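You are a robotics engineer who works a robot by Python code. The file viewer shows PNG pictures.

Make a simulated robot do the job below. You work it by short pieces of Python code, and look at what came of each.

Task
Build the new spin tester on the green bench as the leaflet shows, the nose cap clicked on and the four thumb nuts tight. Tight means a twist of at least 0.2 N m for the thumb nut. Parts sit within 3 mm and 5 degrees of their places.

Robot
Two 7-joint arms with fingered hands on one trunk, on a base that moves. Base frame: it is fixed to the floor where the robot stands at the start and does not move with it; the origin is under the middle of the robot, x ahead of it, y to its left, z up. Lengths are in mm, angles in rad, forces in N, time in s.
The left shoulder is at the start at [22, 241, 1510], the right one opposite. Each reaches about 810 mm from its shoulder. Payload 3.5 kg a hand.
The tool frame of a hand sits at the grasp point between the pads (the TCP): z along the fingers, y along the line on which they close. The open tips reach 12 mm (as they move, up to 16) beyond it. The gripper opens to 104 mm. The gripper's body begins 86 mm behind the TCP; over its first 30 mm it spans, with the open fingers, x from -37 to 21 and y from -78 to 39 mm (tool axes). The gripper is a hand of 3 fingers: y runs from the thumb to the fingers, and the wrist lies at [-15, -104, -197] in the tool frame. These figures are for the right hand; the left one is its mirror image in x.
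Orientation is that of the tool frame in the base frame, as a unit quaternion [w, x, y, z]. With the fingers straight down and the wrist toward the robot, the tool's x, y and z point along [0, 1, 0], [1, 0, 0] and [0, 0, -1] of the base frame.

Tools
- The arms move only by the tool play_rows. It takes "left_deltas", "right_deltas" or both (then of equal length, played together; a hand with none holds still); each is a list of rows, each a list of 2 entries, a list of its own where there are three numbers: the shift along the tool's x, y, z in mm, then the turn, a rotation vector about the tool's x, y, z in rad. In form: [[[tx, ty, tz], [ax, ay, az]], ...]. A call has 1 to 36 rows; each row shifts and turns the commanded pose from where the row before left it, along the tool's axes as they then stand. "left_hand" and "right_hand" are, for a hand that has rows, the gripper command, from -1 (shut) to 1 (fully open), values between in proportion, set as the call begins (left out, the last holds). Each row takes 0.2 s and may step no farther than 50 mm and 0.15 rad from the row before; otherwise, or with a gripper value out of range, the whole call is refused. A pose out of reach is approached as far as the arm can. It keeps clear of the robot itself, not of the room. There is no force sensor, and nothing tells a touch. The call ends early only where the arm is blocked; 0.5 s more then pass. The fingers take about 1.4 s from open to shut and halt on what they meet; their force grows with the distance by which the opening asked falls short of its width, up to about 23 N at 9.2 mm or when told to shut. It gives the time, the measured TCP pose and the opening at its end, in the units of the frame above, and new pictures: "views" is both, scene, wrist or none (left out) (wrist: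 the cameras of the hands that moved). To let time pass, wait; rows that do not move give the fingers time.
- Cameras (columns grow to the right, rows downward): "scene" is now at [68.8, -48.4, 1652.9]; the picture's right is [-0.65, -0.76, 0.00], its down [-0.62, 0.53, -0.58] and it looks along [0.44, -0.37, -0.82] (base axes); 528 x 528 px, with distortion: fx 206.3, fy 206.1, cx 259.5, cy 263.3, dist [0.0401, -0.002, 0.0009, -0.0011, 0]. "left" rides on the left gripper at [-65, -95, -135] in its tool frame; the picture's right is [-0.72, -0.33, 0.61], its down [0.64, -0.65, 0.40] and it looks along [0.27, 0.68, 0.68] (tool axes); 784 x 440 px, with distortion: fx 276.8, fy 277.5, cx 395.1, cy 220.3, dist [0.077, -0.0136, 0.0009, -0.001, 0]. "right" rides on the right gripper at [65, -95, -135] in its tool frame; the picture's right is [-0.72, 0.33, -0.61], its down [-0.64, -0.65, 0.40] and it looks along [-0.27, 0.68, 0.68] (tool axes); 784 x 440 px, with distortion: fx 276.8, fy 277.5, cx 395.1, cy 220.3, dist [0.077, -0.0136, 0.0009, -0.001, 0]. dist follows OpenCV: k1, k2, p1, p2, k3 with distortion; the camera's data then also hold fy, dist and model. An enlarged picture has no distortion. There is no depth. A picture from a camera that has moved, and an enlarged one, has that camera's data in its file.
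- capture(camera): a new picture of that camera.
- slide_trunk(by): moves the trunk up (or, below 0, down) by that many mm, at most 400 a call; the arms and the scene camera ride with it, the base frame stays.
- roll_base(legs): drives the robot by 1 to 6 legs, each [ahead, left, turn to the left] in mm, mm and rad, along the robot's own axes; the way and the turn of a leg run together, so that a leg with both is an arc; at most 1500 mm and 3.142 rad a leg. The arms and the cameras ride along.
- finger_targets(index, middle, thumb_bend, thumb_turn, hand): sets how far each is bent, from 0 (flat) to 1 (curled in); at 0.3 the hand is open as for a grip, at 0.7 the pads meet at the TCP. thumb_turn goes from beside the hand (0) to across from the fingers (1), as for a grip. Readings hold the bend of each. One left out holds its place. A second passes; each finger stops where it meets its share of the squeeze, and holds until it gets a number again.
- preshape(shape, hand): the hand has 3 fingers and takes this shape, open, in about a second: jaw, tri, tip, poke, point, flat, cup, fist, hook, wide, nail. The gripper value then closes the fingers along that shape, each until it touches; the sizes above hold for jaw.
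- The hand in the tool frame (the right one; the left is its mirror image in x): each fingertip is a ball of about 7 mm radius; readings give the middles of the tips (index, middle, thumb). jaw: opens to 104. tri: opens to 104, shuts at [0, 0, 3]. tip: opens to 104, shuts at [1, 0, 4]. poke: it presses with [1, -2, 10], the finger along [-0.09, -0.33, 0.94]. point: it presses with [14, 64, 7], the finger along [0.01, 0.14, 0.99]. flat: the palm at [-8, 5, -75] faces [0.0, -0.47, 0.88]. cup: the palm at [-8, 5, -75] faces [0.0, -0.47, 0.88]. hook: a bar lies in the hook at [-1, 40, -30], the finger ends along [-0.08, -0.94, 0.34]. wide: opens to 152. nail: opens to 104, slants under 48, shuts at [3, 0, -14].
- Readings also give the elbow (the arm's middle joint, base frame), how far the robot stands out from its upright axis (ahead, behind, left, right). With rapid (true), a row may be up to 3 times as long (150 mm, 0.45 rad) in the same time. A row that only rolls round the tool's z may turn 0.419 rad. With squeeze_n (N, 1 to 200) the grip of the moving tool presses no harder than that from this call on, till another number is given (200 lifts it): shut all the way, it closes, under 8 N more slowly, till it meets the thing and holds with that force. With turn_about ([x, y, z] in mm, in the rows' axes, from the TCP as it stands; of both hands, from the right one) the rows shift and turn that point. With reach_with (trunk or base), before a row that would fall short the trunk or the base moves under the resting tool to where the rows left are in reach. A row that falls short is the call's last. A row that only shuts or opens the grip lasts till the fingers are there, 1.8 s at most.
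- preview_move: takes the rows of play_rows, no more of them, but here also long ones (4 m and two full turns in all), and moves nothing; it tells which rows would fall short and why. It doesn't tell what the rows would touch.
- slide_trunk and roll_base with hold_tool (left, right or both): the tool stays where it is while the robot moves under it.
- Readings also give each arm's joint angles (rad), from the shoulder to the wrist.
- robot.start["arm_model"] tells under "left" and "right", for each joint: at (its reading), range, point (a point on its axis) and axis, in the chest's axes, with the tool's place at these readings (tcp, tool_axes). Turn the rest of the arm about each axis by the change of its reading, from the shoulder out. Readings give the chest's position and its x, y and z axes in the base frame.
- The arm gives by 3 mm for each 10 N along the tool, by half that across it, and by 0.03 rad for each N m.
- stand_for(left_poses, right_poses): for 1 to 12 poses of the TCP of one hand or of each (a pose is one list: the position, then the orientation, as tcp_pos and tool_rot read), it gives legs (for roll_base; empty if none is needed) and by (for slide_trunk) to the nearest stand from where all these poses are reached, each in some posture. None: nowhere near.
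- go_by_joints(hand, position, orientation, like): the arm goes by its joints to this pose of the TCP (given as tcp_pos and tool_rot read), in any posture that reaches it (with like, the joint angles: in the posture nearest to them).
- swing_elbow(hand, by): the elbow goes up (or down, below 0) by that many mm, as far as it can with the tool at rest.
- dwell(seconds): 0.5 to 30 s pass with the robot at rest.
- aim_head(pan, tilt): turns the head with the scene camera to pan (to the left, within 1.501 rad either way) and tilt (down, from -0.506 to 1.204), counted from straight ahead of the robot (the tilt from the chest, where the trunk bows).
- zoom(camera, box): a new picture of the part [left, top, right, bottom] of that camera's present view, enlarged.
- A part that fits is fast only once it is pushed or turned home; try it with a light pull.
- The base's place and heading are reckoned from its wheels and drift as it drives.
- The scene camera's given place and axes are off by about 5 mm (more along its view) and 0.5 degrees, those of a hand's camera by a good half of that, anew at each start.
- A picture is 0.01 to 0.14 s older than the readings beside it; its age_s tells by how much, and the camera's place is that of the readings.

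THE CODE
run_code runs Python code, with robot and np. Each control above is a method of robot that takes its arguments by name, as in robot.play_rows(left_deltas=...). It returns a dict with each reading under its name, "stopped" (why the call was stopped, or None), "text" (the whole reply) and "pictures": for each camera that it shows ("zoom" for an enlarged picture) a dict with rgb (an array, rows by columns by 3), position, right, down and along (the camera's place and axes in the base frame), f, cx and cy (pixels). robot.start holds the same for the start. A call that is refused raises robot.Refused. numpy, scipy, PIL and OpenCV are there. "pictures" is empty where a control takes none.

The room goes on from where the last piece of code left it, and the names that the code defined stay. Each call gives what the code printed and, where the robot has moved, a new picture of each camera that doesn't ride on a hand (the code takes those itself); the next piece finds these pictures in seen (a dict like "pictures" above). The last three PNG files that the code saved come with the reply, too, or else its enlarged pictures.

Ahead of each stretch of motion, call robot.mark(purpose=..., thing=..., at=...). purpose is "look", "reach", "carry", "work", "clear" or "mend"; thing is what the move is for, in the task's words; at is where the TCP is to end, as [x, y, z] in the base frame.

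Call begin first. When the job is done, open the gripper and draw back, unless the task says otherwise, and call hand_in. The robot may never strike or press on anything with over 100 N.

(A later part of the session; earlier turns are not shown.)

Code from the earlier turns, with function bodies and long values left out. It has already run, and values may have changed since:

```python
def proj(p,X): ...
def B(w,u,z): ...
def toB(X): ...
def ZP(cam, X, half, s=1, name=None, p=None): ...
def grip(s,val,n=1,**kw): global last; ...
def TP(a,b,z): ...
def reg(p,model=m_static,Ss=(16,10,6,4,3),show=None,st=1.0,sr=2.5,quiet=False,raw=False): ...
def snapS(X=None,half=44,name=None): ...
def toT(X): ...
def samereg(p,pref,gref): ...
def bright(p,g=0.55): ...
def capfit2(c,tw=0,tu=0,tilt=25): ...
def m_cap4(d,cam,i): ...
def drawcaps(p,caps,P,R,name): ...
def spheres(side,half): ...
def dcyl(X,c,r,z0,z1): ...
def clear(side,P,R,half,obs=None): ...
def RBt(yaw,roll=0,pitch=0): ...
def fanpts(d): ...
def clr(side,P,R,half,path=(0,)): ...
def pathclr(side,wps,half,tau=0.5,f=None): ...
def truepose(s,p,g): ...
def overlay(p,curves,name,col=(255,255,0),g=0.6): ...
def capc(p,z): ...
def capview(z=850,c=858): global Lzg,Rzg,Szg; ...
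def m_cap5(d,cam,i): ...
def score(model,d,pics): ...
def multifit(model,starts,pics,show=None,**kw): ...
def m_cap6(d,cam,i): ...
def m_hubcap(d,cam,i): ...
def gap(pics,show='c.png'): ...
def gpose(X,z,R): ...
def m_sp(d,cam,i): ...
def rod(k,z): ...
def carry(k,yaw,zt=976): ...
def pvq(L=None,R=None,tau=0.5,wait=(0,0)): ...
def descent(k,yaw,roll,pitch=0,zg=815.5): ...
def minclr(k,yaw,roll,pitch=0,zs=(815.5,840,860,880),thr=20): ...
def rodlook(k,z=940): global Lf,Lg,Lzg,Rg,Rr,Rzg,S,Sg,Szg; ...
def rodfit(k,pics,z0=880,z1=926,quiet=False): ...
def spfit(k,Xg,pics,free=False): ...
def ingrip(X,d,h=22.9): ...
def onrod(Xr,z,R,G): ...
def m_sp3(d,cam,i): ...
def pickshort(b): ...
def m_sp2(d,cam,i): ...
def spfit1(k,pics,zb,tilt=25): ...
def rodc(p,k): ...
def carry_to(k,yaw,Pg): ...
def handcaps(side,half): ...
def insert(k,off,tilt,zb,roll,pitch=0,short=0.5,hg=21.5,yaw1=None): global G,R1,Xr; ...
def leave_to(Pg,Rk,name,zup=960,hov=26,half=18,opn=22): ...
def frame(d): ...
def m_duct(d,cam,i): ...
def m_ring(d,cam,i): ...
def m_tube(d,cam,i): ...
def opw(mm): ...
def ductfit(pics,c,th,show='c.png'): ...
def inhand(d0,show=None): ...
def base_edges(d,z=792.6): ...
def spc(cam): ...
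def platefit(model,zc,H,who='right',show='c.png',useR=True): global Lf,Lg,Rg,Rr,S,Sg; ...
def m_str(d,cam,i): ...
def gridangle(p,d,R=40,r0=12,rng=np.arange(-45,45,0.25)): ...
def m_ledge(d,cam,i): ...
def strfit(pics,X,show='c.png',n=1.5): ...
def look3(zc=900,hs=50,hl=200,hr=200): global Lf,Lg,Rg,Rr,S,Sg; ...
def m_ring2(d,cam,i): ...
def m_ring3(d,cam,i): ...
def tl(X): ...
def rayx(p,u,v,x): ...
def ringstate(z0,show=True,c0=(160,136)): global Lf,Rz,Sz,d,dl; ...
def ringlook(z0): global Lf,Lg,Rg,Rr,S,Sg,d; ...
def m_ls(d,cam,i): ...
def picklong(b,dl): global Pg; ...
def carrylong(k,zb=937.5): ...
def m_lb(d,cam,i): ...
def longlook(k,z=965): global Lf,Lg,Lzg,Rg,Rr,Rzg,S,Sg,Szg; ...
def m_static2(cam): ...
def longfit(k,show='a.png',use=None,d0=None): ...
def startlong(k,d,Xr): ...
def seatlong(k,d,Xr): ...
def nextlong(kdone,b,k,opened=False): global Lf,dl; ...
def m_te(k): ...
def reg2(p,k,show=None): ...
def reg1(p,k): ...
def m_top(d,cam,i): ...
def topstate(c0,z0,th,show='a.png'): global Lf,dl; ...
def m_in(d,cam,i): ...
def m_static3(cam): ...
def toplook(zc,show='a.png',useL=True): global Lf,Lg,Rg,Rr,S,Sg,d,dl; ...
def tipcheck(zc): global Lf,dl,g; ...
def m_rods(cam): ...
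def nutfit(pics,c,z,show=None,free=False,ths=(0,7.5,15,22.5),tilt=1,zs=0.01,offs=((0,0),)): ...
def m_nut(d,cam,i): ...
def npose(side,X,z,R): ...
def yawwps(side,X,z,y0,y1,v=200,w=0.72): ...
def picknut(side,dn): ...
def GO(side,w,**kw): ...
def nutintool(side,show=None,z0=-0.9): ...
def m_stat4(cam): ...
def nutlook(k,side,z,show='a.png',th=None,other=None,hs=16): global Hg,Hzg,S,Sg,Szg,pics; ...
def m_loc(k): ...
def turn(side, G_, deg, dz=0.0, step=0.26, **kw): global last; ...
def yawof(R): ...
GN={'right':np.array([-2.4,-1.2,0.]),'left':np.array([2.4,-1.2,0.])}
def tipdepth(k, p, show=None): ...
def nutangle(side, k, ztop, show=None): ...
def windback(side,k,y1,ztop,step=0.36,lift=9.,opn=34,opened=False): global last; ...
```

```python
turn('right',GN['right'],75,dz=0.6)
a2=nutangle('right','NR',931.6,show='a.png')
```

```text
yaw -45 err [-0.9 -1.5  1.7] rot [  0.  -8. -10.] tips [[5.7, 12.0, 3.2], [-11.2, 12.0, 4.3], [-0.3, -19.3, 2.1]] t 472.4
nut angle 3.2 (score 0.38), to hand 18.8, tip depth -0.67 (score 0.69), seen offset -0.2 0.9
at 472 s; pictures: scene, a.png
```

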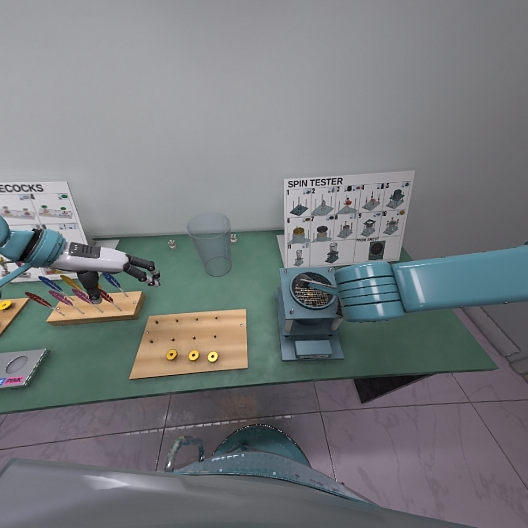

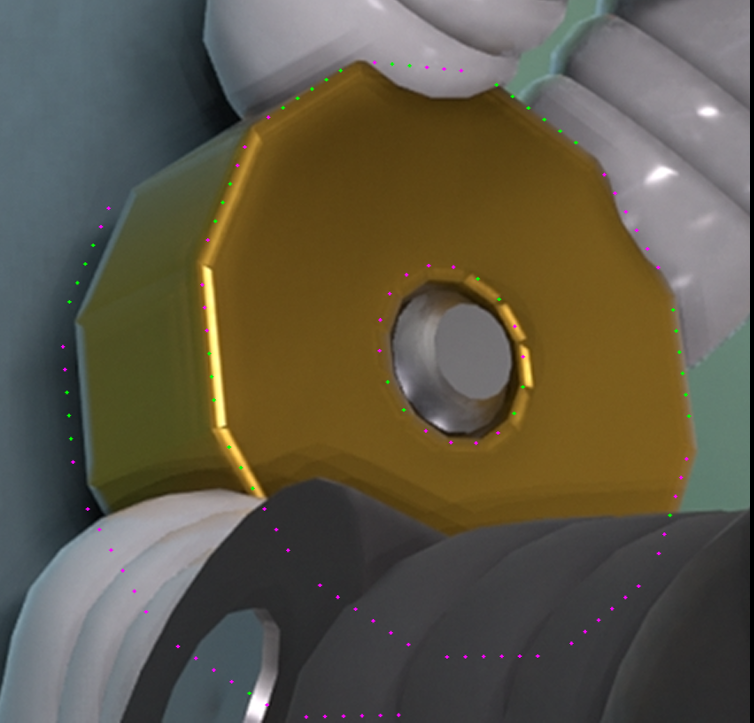

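```python
S=snapS(TP(0,0,910),56); Sg=reg(S,model=m_stat4)
windback('right','NR',150,931.2)
q=ZP('scene',rod('NR',922),14,2,name='b.png')
a0=nutangle('right','NR',931.6)
q=ZP('right',rod('NR',922),70,2,name='c.png')
```

```text
{'x': (0.02, 0.37), 'y': (0.38, 0.43), 'z': (0.17, 0.44), 'a': (-0.76, 1.0), 'b': (0.35, 0.91), 'c': (0.06, 0.42)} inl 238 / 284
right width 36.7 tips [[6.5, 23.4, 3.8], [-11.5, 24.7, 4.0], [-0.2, -25.0, 3.5]] bend [0.57, 0.57, 0.55, 1.0] t 473.8 None
back at yaw 150 err [-2.6  0.6  1.8] t 477.3
nut angle 2.7 (score 0.58), to hand 2.8, tip depth -1.17 (score 0.54), seen offset 0.4 -1.7
at 477 s; pictures: scene, b.png, c.png
```

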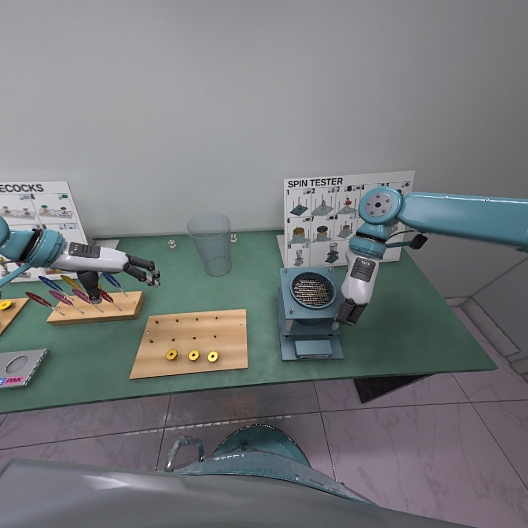

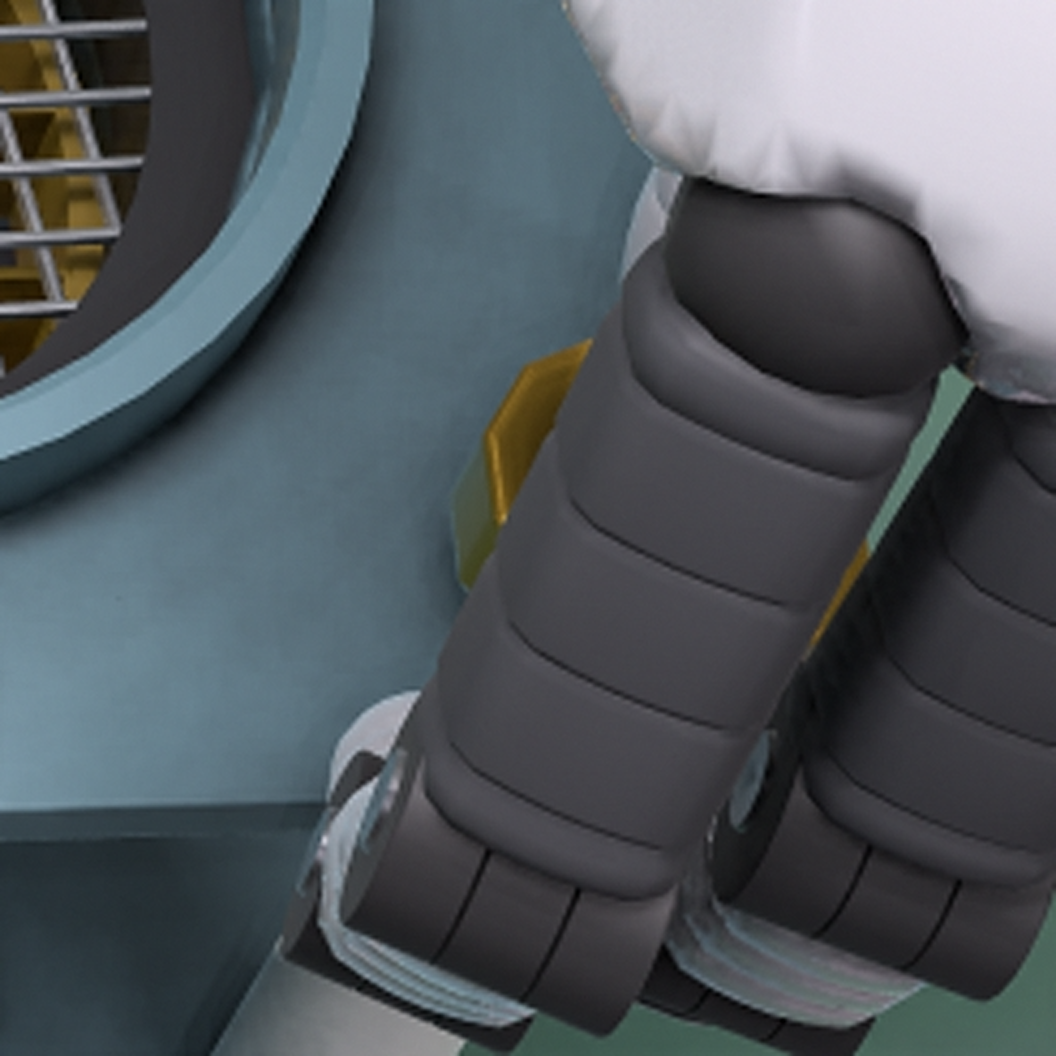

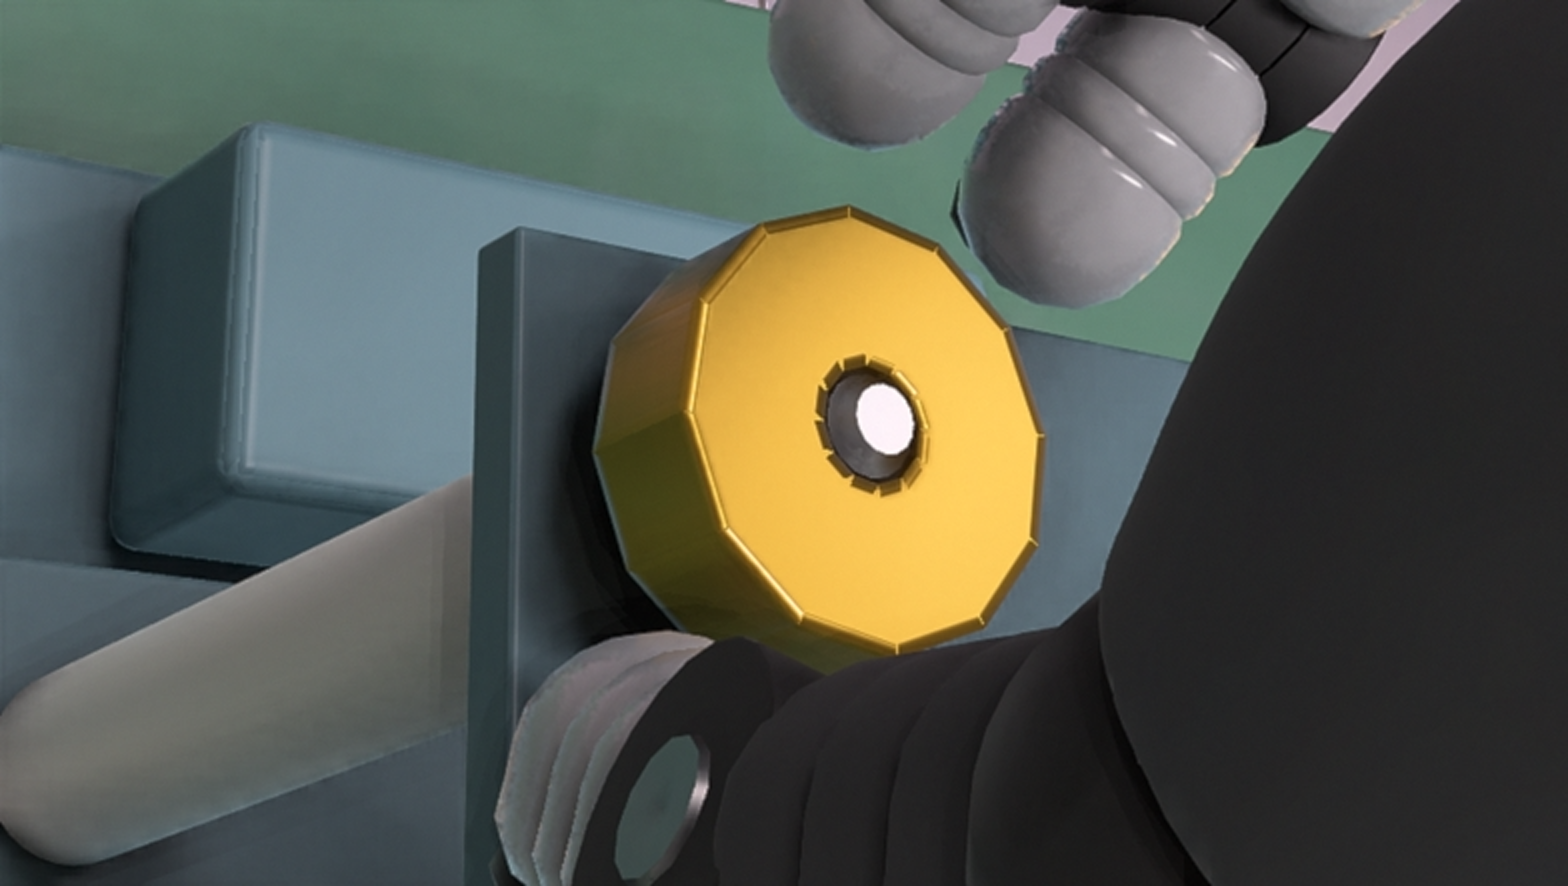

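```python
grip('right',-1,1,squeeze_n=15)
a1=nutangle('right','NR',931.4)
turn('right',GN['right'],45,dz=0.1)
a2=nutangle('right','NR',931.4,show='a.png')
```

```text
right width 19.4 tips [[6.7, 13.0, 4.8], [-11.5, 11.9, 3.2], [0.6, -21.0, 1.6]] bend [0.65, 0.67, 0.61, 1.0] t 479.0 None
nut angle 2.8 (score 0.46), to hand 2.9, tip depth -1.17 (score 0.56), seen offset 0.2 -0.0
yaw 105 err [-0.1  0.4  2.6] rot [-2.  0. -3.] tips [[7.1, 12.2, 3.2], [-10.8, 11.8, 4.4], [-2.1, -19.9, 2.2]] t 480.5
nut angle 22.8 (score 0.48), to hand 8.0, tip depth -0.89 (score 0.74), seen offset -0.7 -0.4
at 481 s; pictures: scene, a.png
```

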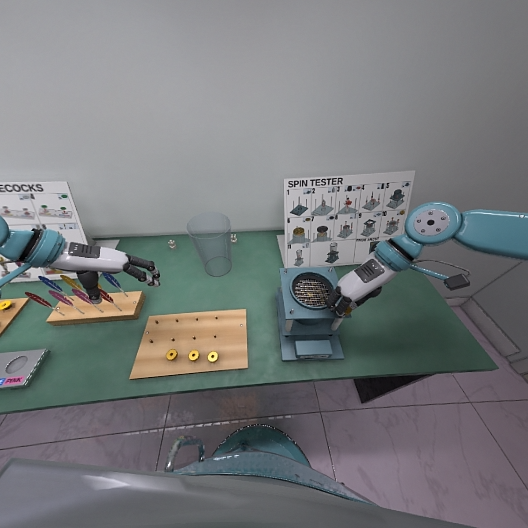

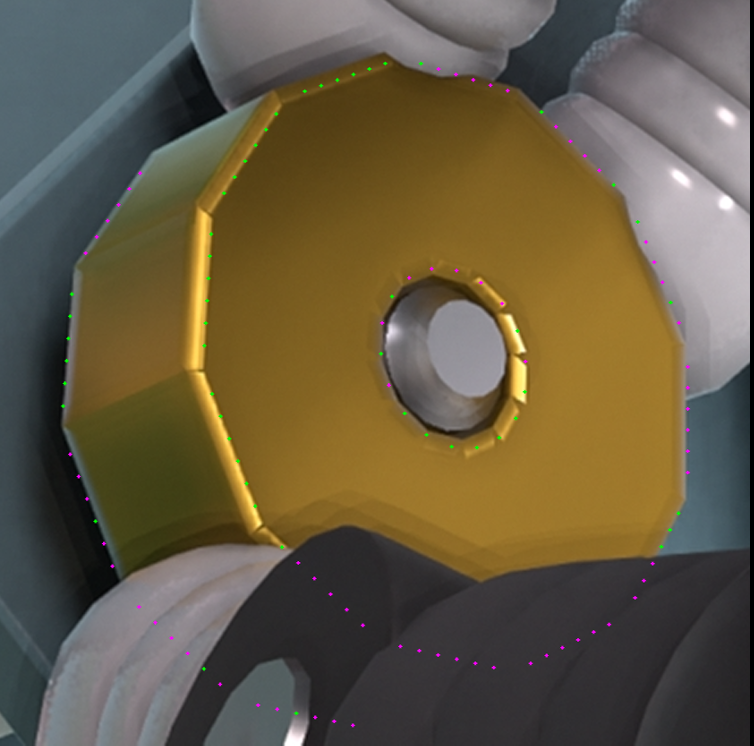

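```python
turn('right',GN['right'],75,dz=0.2)
a2=nutangle('right','NR',931.3,show='a.png')
```

```text
yaw 30 err [-0.  -1.2  2.6] rot [-1. -2. -6.] tips [[5.8, 13.1, 3.9], [-10.8, 11.8, 4.4], [0.3, -18.9, 2.1]] t 482.5
nut angle 2.7 (score 0.46), to hand 3.0, tip depth -1.11 (score 0.75), seen offset -0.8 -0.0
at 482 s; pictures: scene, a.png
```

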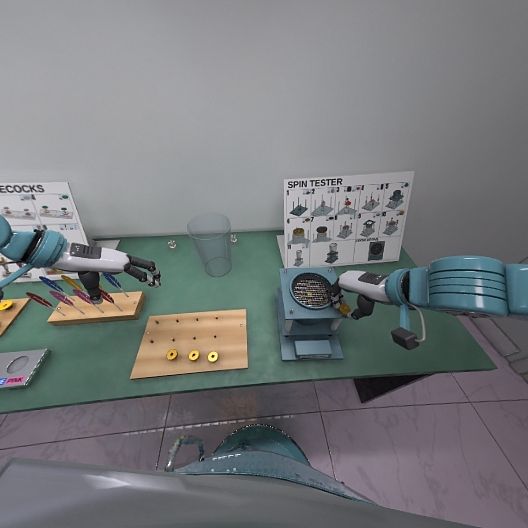

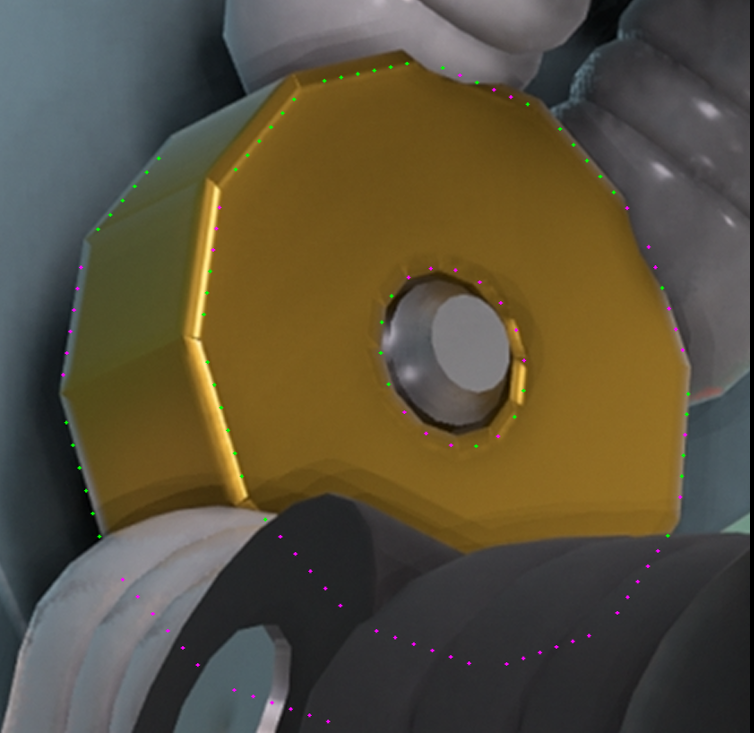

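```python
turn('right',GN['right'],20,dz=0.05)
a2=nutangle('right','NR',931.3,show='a.png')
```

```text
yaw 10 err [ 0.  -1.1  2.1] rot [-4. -4. -5.] tips [[5.8, 13.1, 3.9], [-10.8, 11.8, 4.4], [0.3, -18.9, 2.1]] t 483.4
nut angle 12.5 (score 0.41), to hand 2.7, tip depth -1.14 (score 0.79), seen offset 0.3 -1.6
at 483 s; pictures: scene, a.png
```

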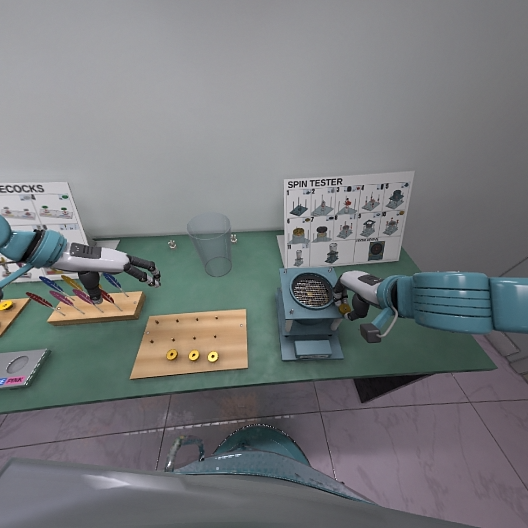

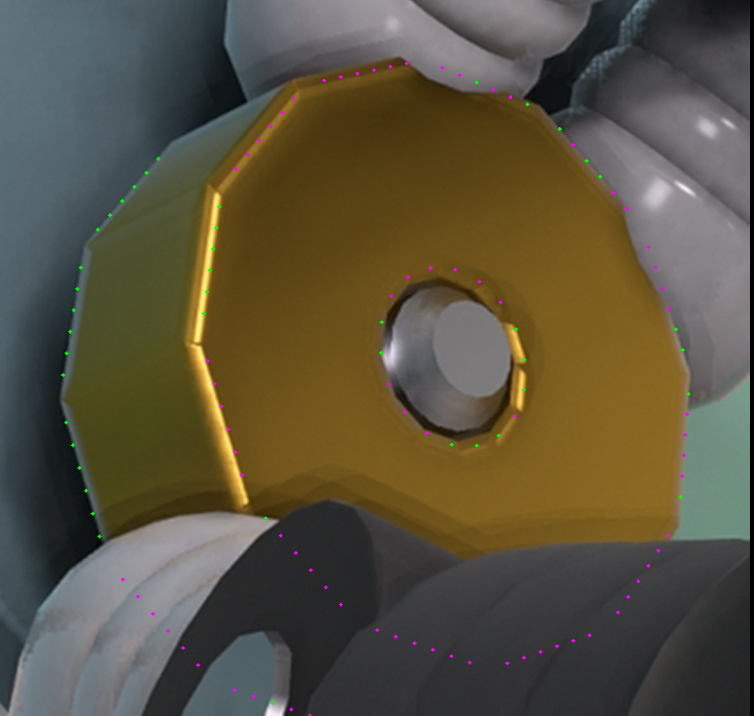

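```python
turn('right',GN['right'],50,dz=0.15)
a2=nutangle('right','NR',931.1,show='a.png')
```

```text
yaw -40 err [-1.9 -1.1  2.7] rot [ 2.  1. -3.] tips [[6.0, 13.6, 3.2], [-10.8, 11.8, 4.4], [0.3, -18.9, 2.1]] t 484.8
nut angle 23.0 (score 0.41), to hand 3.2, tip depth -1.27 (score 0.70), seen offset -1.6 -0.7
at 485 s; pictures: scene, a.png
```

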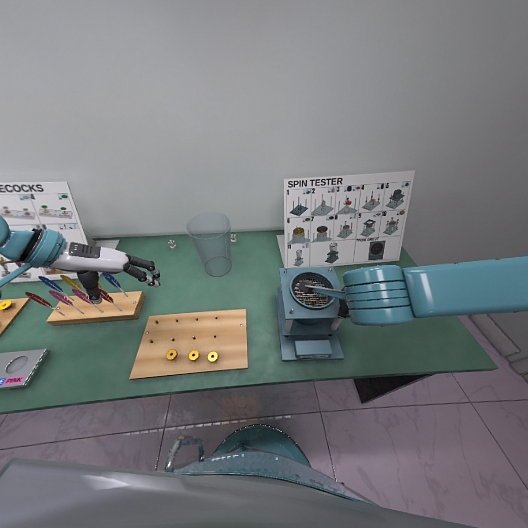

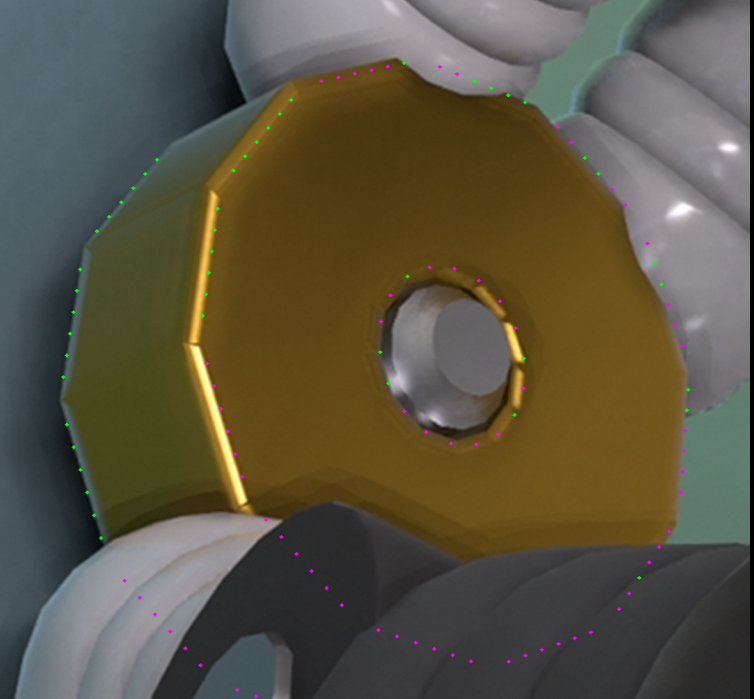

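```python
windback('right','NR',195,930.6)
a0=nutangle('right','NR',931.1)
d=nutlook('NR','right',931.1,th=a0[0])
```

```text
right width 33.0 tips [[6.0, 23.8, 4.0], [-10.6, 25.4, 3.7], [-0.3, -25.9, 2.6]] bend [0.57, 0.56, 0.58, 1.0] t 486.1 None
back at yaw -165 err [-0.8  0.6  2.1] t 489.9
nut angle 23.2 (score 0.53), to hand 8.5, tip depth -0.54 (score 0.72), seen offset 0.4 -1.1
0.662 {'w': -71.7, 'u': -41.4, 'z': 932.1, 'th': 22.7, 'tw': -1.9, 'tu': -2.8}
0.655 {'w': -71.7, 'u': -41.3, 'z': 932.1, 'th': 22.8, 'tw': -1.1, 'tu': -0.8}
0.655 {'w': -71.7, 'u': -41.3, 'z': 932.1, 'th': 22.8, 'tw': -1.1, 'tu': -0.7}
top offset -0.0 -0.1 z 932.1 | bottom offset 0.0 -0.1 | tilt -2 -3 | angle 22.7
at 490 s; pictures: scene, b.png, c.png, a.png
```

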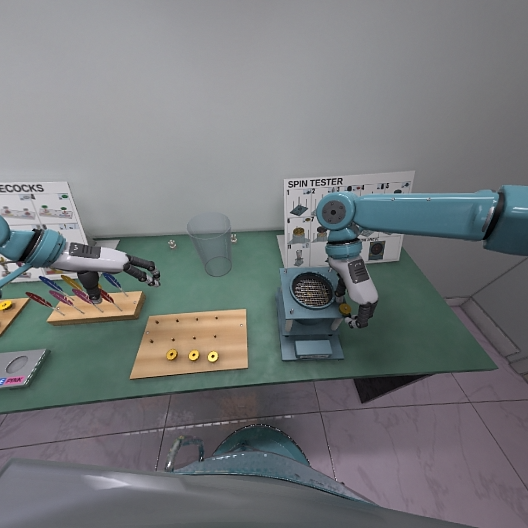

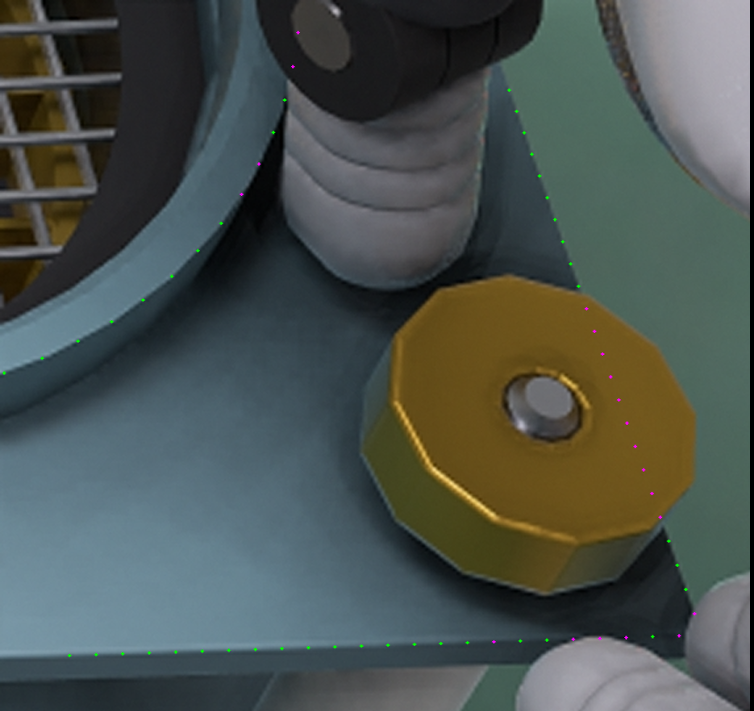

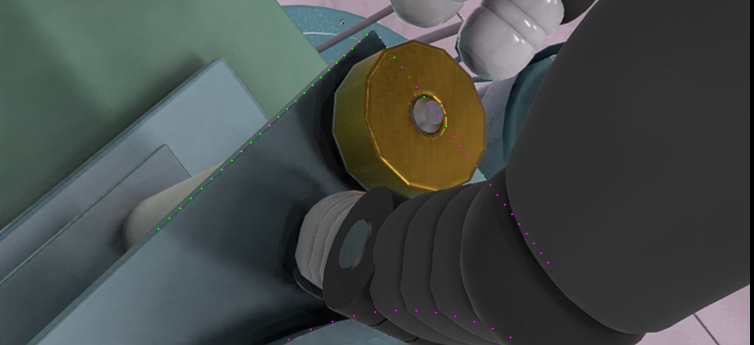

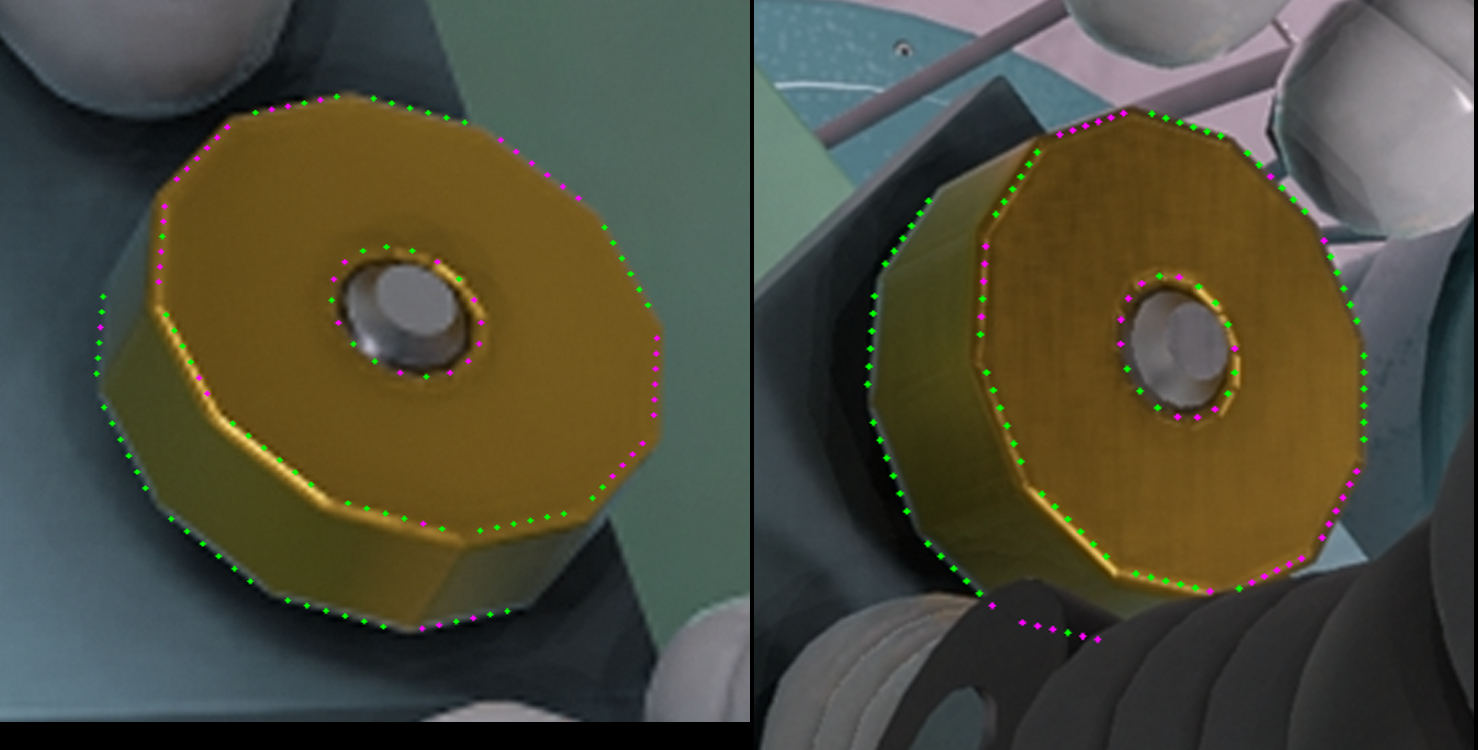

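```python
grip('right',-1,1,squeeze_n=15)
a1=nutangle('right','NR',932.0)
turn('right',GN['right'],45,dz=0.1)
a2=nutangle('right','NR',932.0,show='a.png')
```

```text
right width 19.2 tips [[5.9, 14.0, 3.6], [-11.2, 14.1, 2.8], [0.6, -18.0, 2.2]] bend [0.65, 0.65, 0.61, 1.0] t 491.5 None
nut angle 26.8 (score 0.40), to hand 12.1, tip depth -1.17 (score 0.74), seen offset 1.2 -1.2
yaw 150 err [-1.1  0.2  2.6] rot [ 3. -1. -5.] tips [[5.9, 14.0, 3.6], [-11.2, 14.1, 2.8], [0.1, -18.6, 2.2]] t 493.0
nut angle 9.1 (score 0.43), to hand 9.4, tip depth -1.28 (score 0.70), seen offset -0.1 -0.2
at 493 s; pictures: scene, a.png
```

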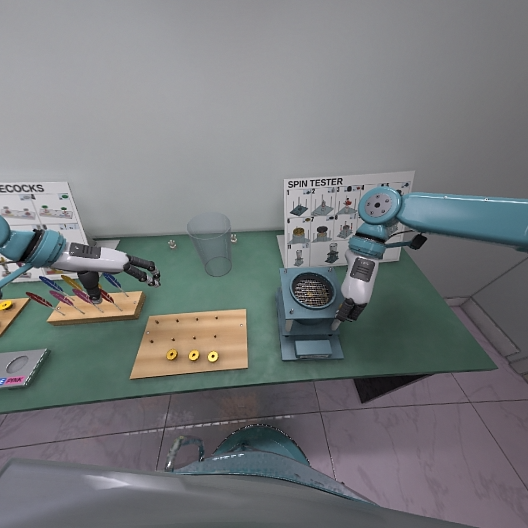

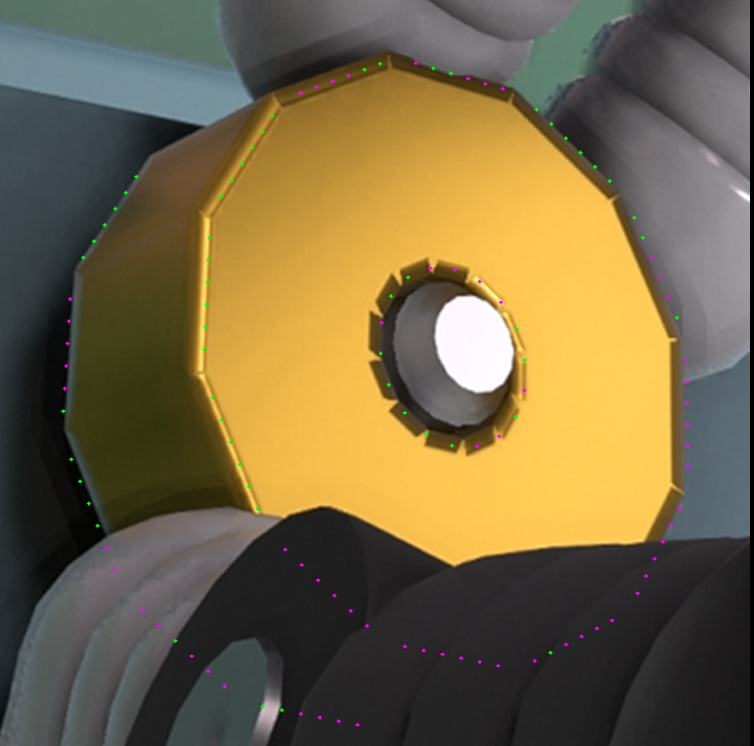

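```python
turn('right',GN['right'],75,dz=0.2)
a2=nutangle('right','NR',931.6,show='a.png')
```

```text
yaw 75 err [-0.5  0.   2.7] rot [ 2. -1. -5.] tips [[7.3, 13.1, 3.9], [-10.7, 12.7, 3.5], [0.1, -18.6, 2.2]] t 495.0
nut angle 24.0 (score 0.46), to hand 9.2, tip depth -1.54 (score 0.73), seen offset 0.9 -1.4
at 495 s; pictures: scene, a.png
```

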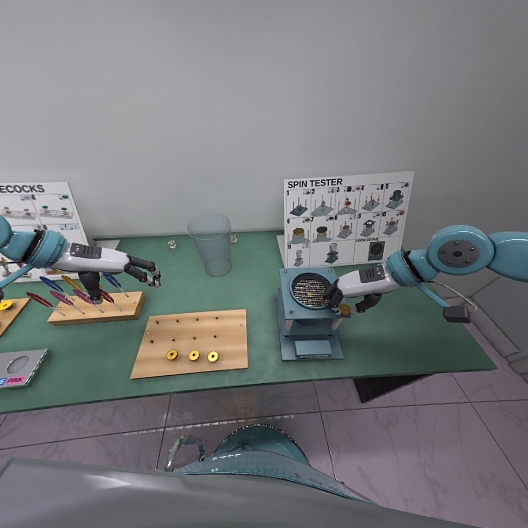

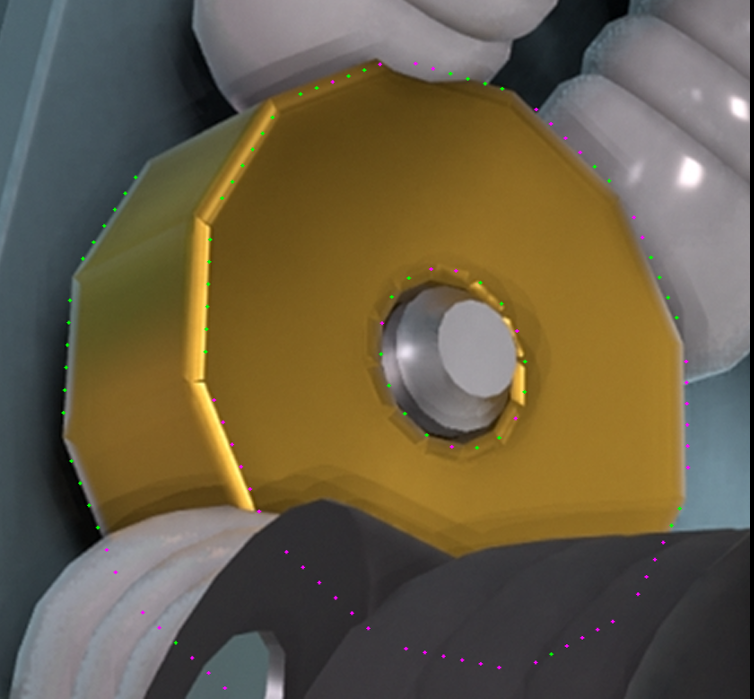

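```python
turn('right',GN['right'],75,dz=0.2)
a2=nutangle('right','NR',931.4,show='a.png')
if abs((a2[1]-9.2+15)%30-15)<6:
    turn('right',GN['right'],45,dz=0.12)
    a2=nutangle('right','NR',931.3,show='b.png')
```

```text
yaw 0 err [-1.8 -1.3  3.7] rot [ 7. -2. -1.] tips [[7.3, 13.1, 3.9], [-10.2, 13.7, 3.1], [-1.5, -18.2, 2.1]] t 496.8
nut angle 9.8 (score 0.32), to hand 9.9, tip depth -1.50 (score 0.66), seen offset -2.0 0.6
yaw -45 err [-0.8 -0.9  3.3] rot [ 0. -8. -2.] tips [[6.2, 13.0, 3.9], [-11.5, 13.7, 3.4], [0.3, -17.8, 2.0]] t 498.2
nut angle 20.4 (score 0.39), to hand 5.5, tip depth -1.63 (score 0.61), seen offset -0.6 -0.9
at 498 s; pictures: scene, a.png, b.png
```

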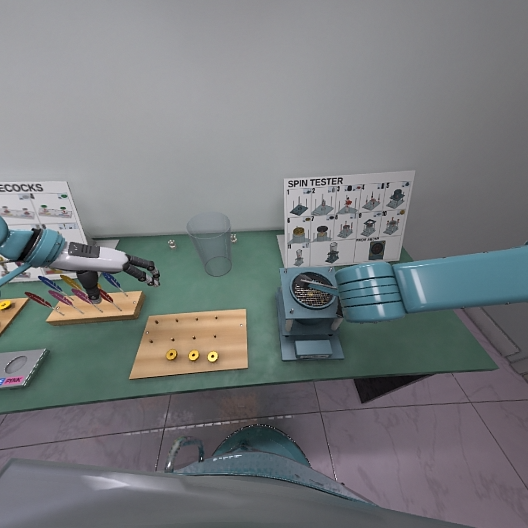

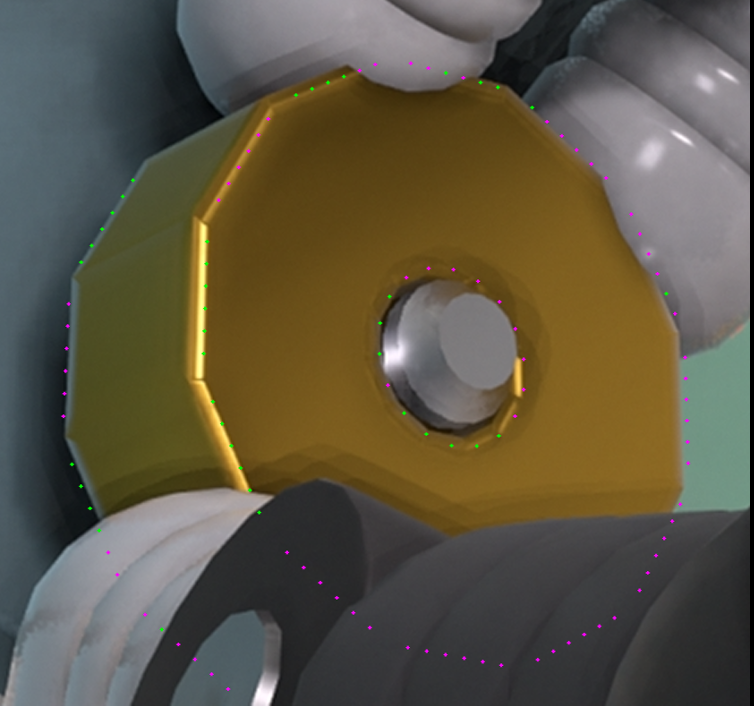

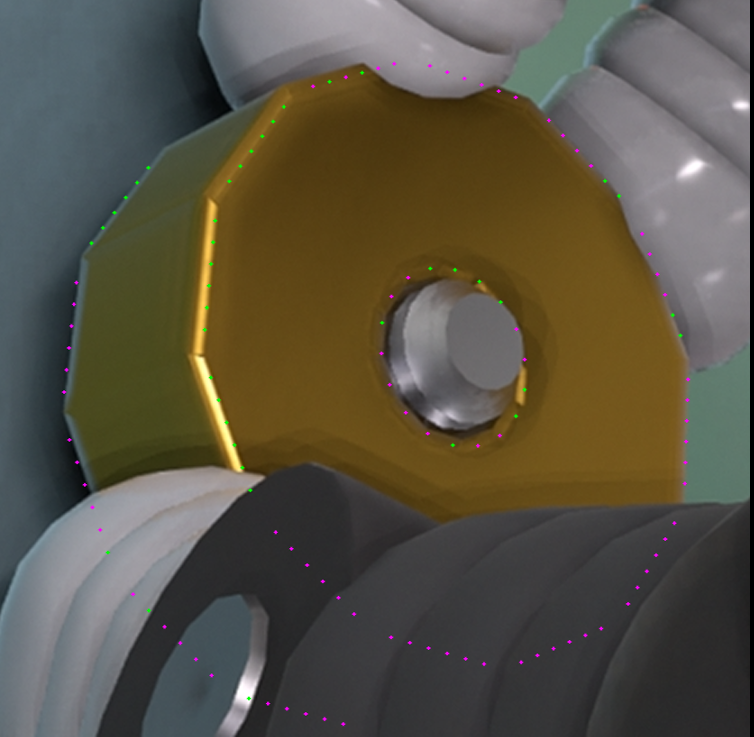

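```python
windback('right','NR',150,930.0)
a0=nutangle('right','NR',930.8,show='b.png')
grip('right',-1,1,squeeze_n=15)
a1=nutangle('right','NR',930.8)
turn('right',GN['right'],75,dz=0.2)
a2=nutangle('right','NR',930.8,show='a.png')
```

```text
right width 31.6 tips [[6.5, 23.9, 4.3], [-10.7, 24.5, 4.7], [0.1, -24.9, 2.4]] bend [0.57, 0.57, 0.58, 1.0] t 499.4 None
back at yaw 150 err [0.1 0.2 3.9] t 502.8
nut angle 20.1 (score 0.54), to hand 20.1, tip depth -1.69 (score 0.43), seen offset 0.5 -0.2
right width 16.7 tips [[6.4, 14.2, 4.2], [-10.8, 14.3, 3.8], [1.6, -18.6, 3.0]] bend [0.65, 0.65, 0.62, 1.0] t 504.2 None
nut angle 19.8 (score 0.40), to hand 20.1, tip depth -1.50 (score 0.65), seen offset -0.0 -1.0
yaw 75 err [-1.6  0.4  2.8] rot [-2.  1. -2.] tips [[4.5, 13.0, 2.7], [-10.8, 14.3, 3.8], [-1.1, -19.3, 3.1]] t 506.0
nut angle 9.9 (score 0.43), to hand 25.0, tip depth -1.52 (score 0.61), seen offset 0.3 -1.3
at 506 s; pictures: scene, b.png, a.png
```

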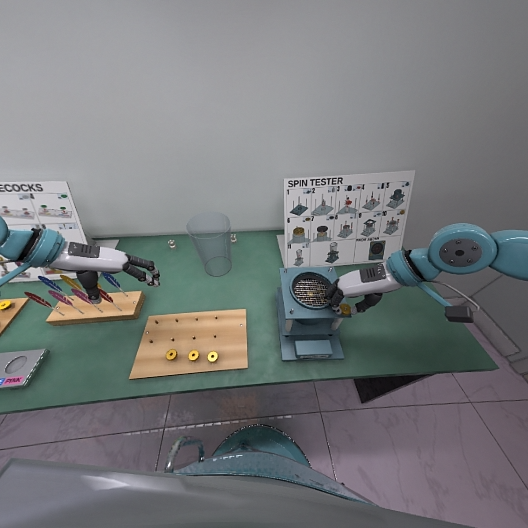

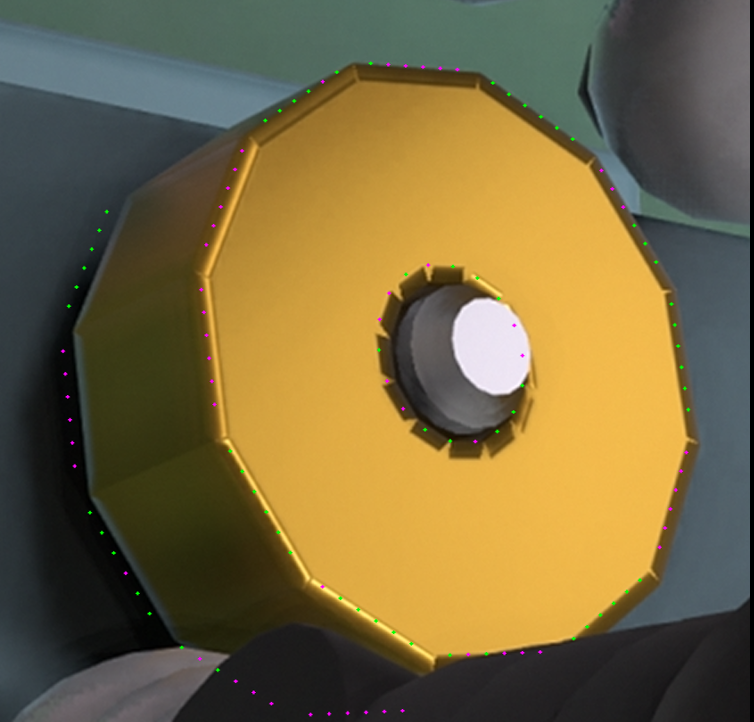

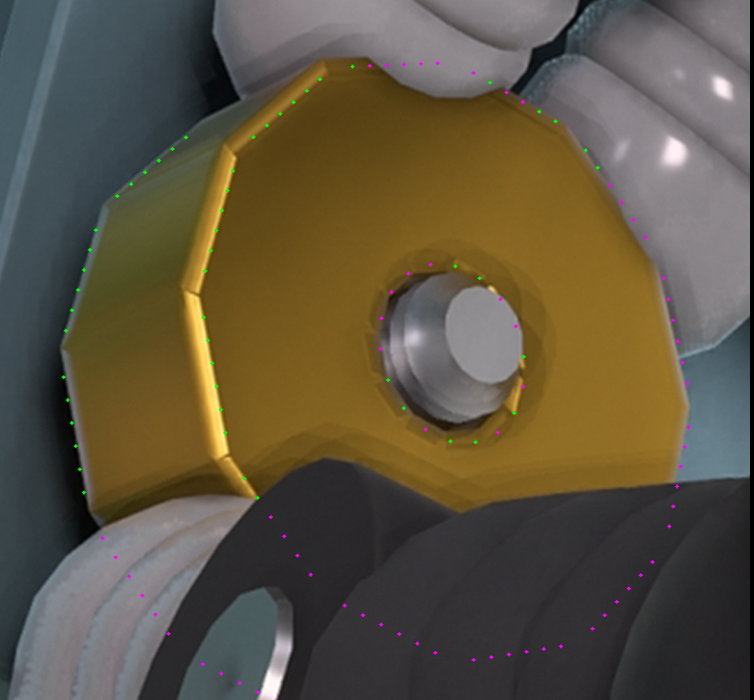

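```python
turn('right',GN['right'],45,dz=-1.2)
a2=nutangle('right','NR',930.6,show='a.png')
```

```text
yaw 30 err [-1.1  0.3  0.7] rot [-1.  6.  0.] tips [[5.0, 13.0, 3.5], [-10.8, 14.3, 3.8], [-1.3, -18.0, 3.4]] t 507.4
nut angle 28.0 (score 0.47), to hand 28.0, tip depth 0.57 (score 0.40), seen offset -0.5 -1.4
at 507 s; pictures: scene, a.png
```

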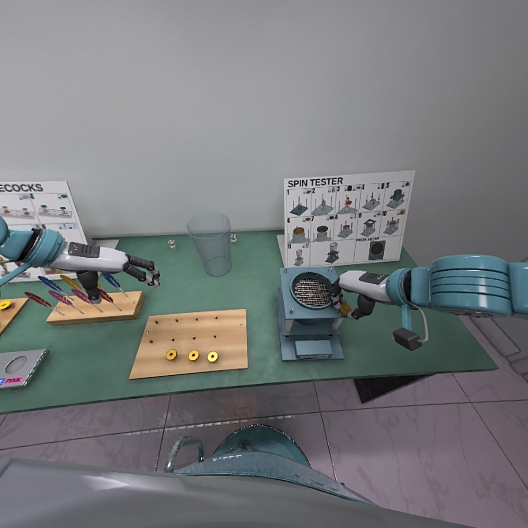

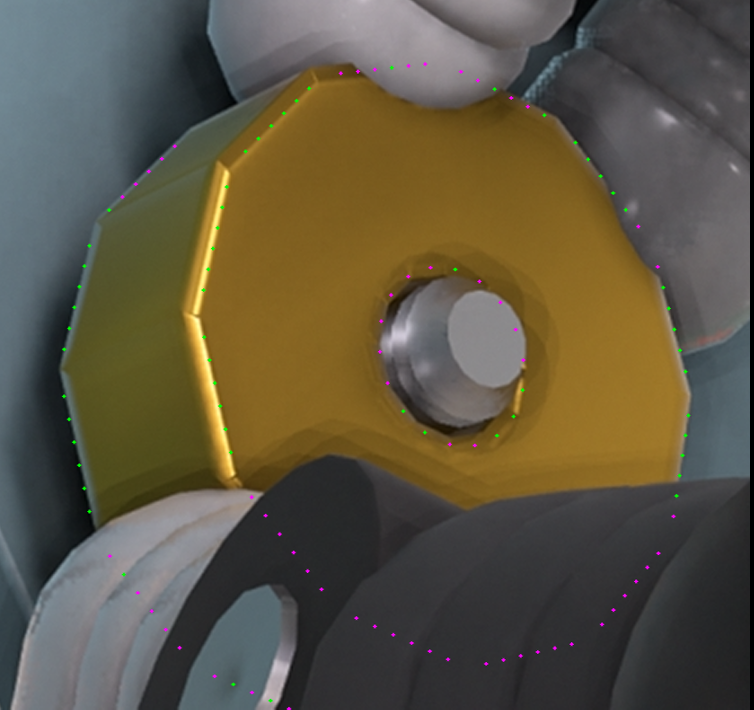

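```python
p=robot.capture(camera='left')['pictures']['left']
from PIL import Image
Image.fromarray(p['rgb']).resize((1568,880)).save('a.png')
print(toB(p['position']), proj(p,rod('NR',922)), proj(p,B(-110.6,274.6,793)), proj(p,B(-96.5,378.8,793)))
q=ZP('left',B(-110.6,274.6,793),30,2,name='b.png',p=p)
q=ZP('scene',B(-110.6,274.6,793),10,2,name='c.png')
```

```text
[-101.9  507.7 1101.7] [[428.5 -26. ]] [[548.5 158.5]] [[572.1 239.7]]
at 507 s; pictures: a.png, b.png, c.png
```

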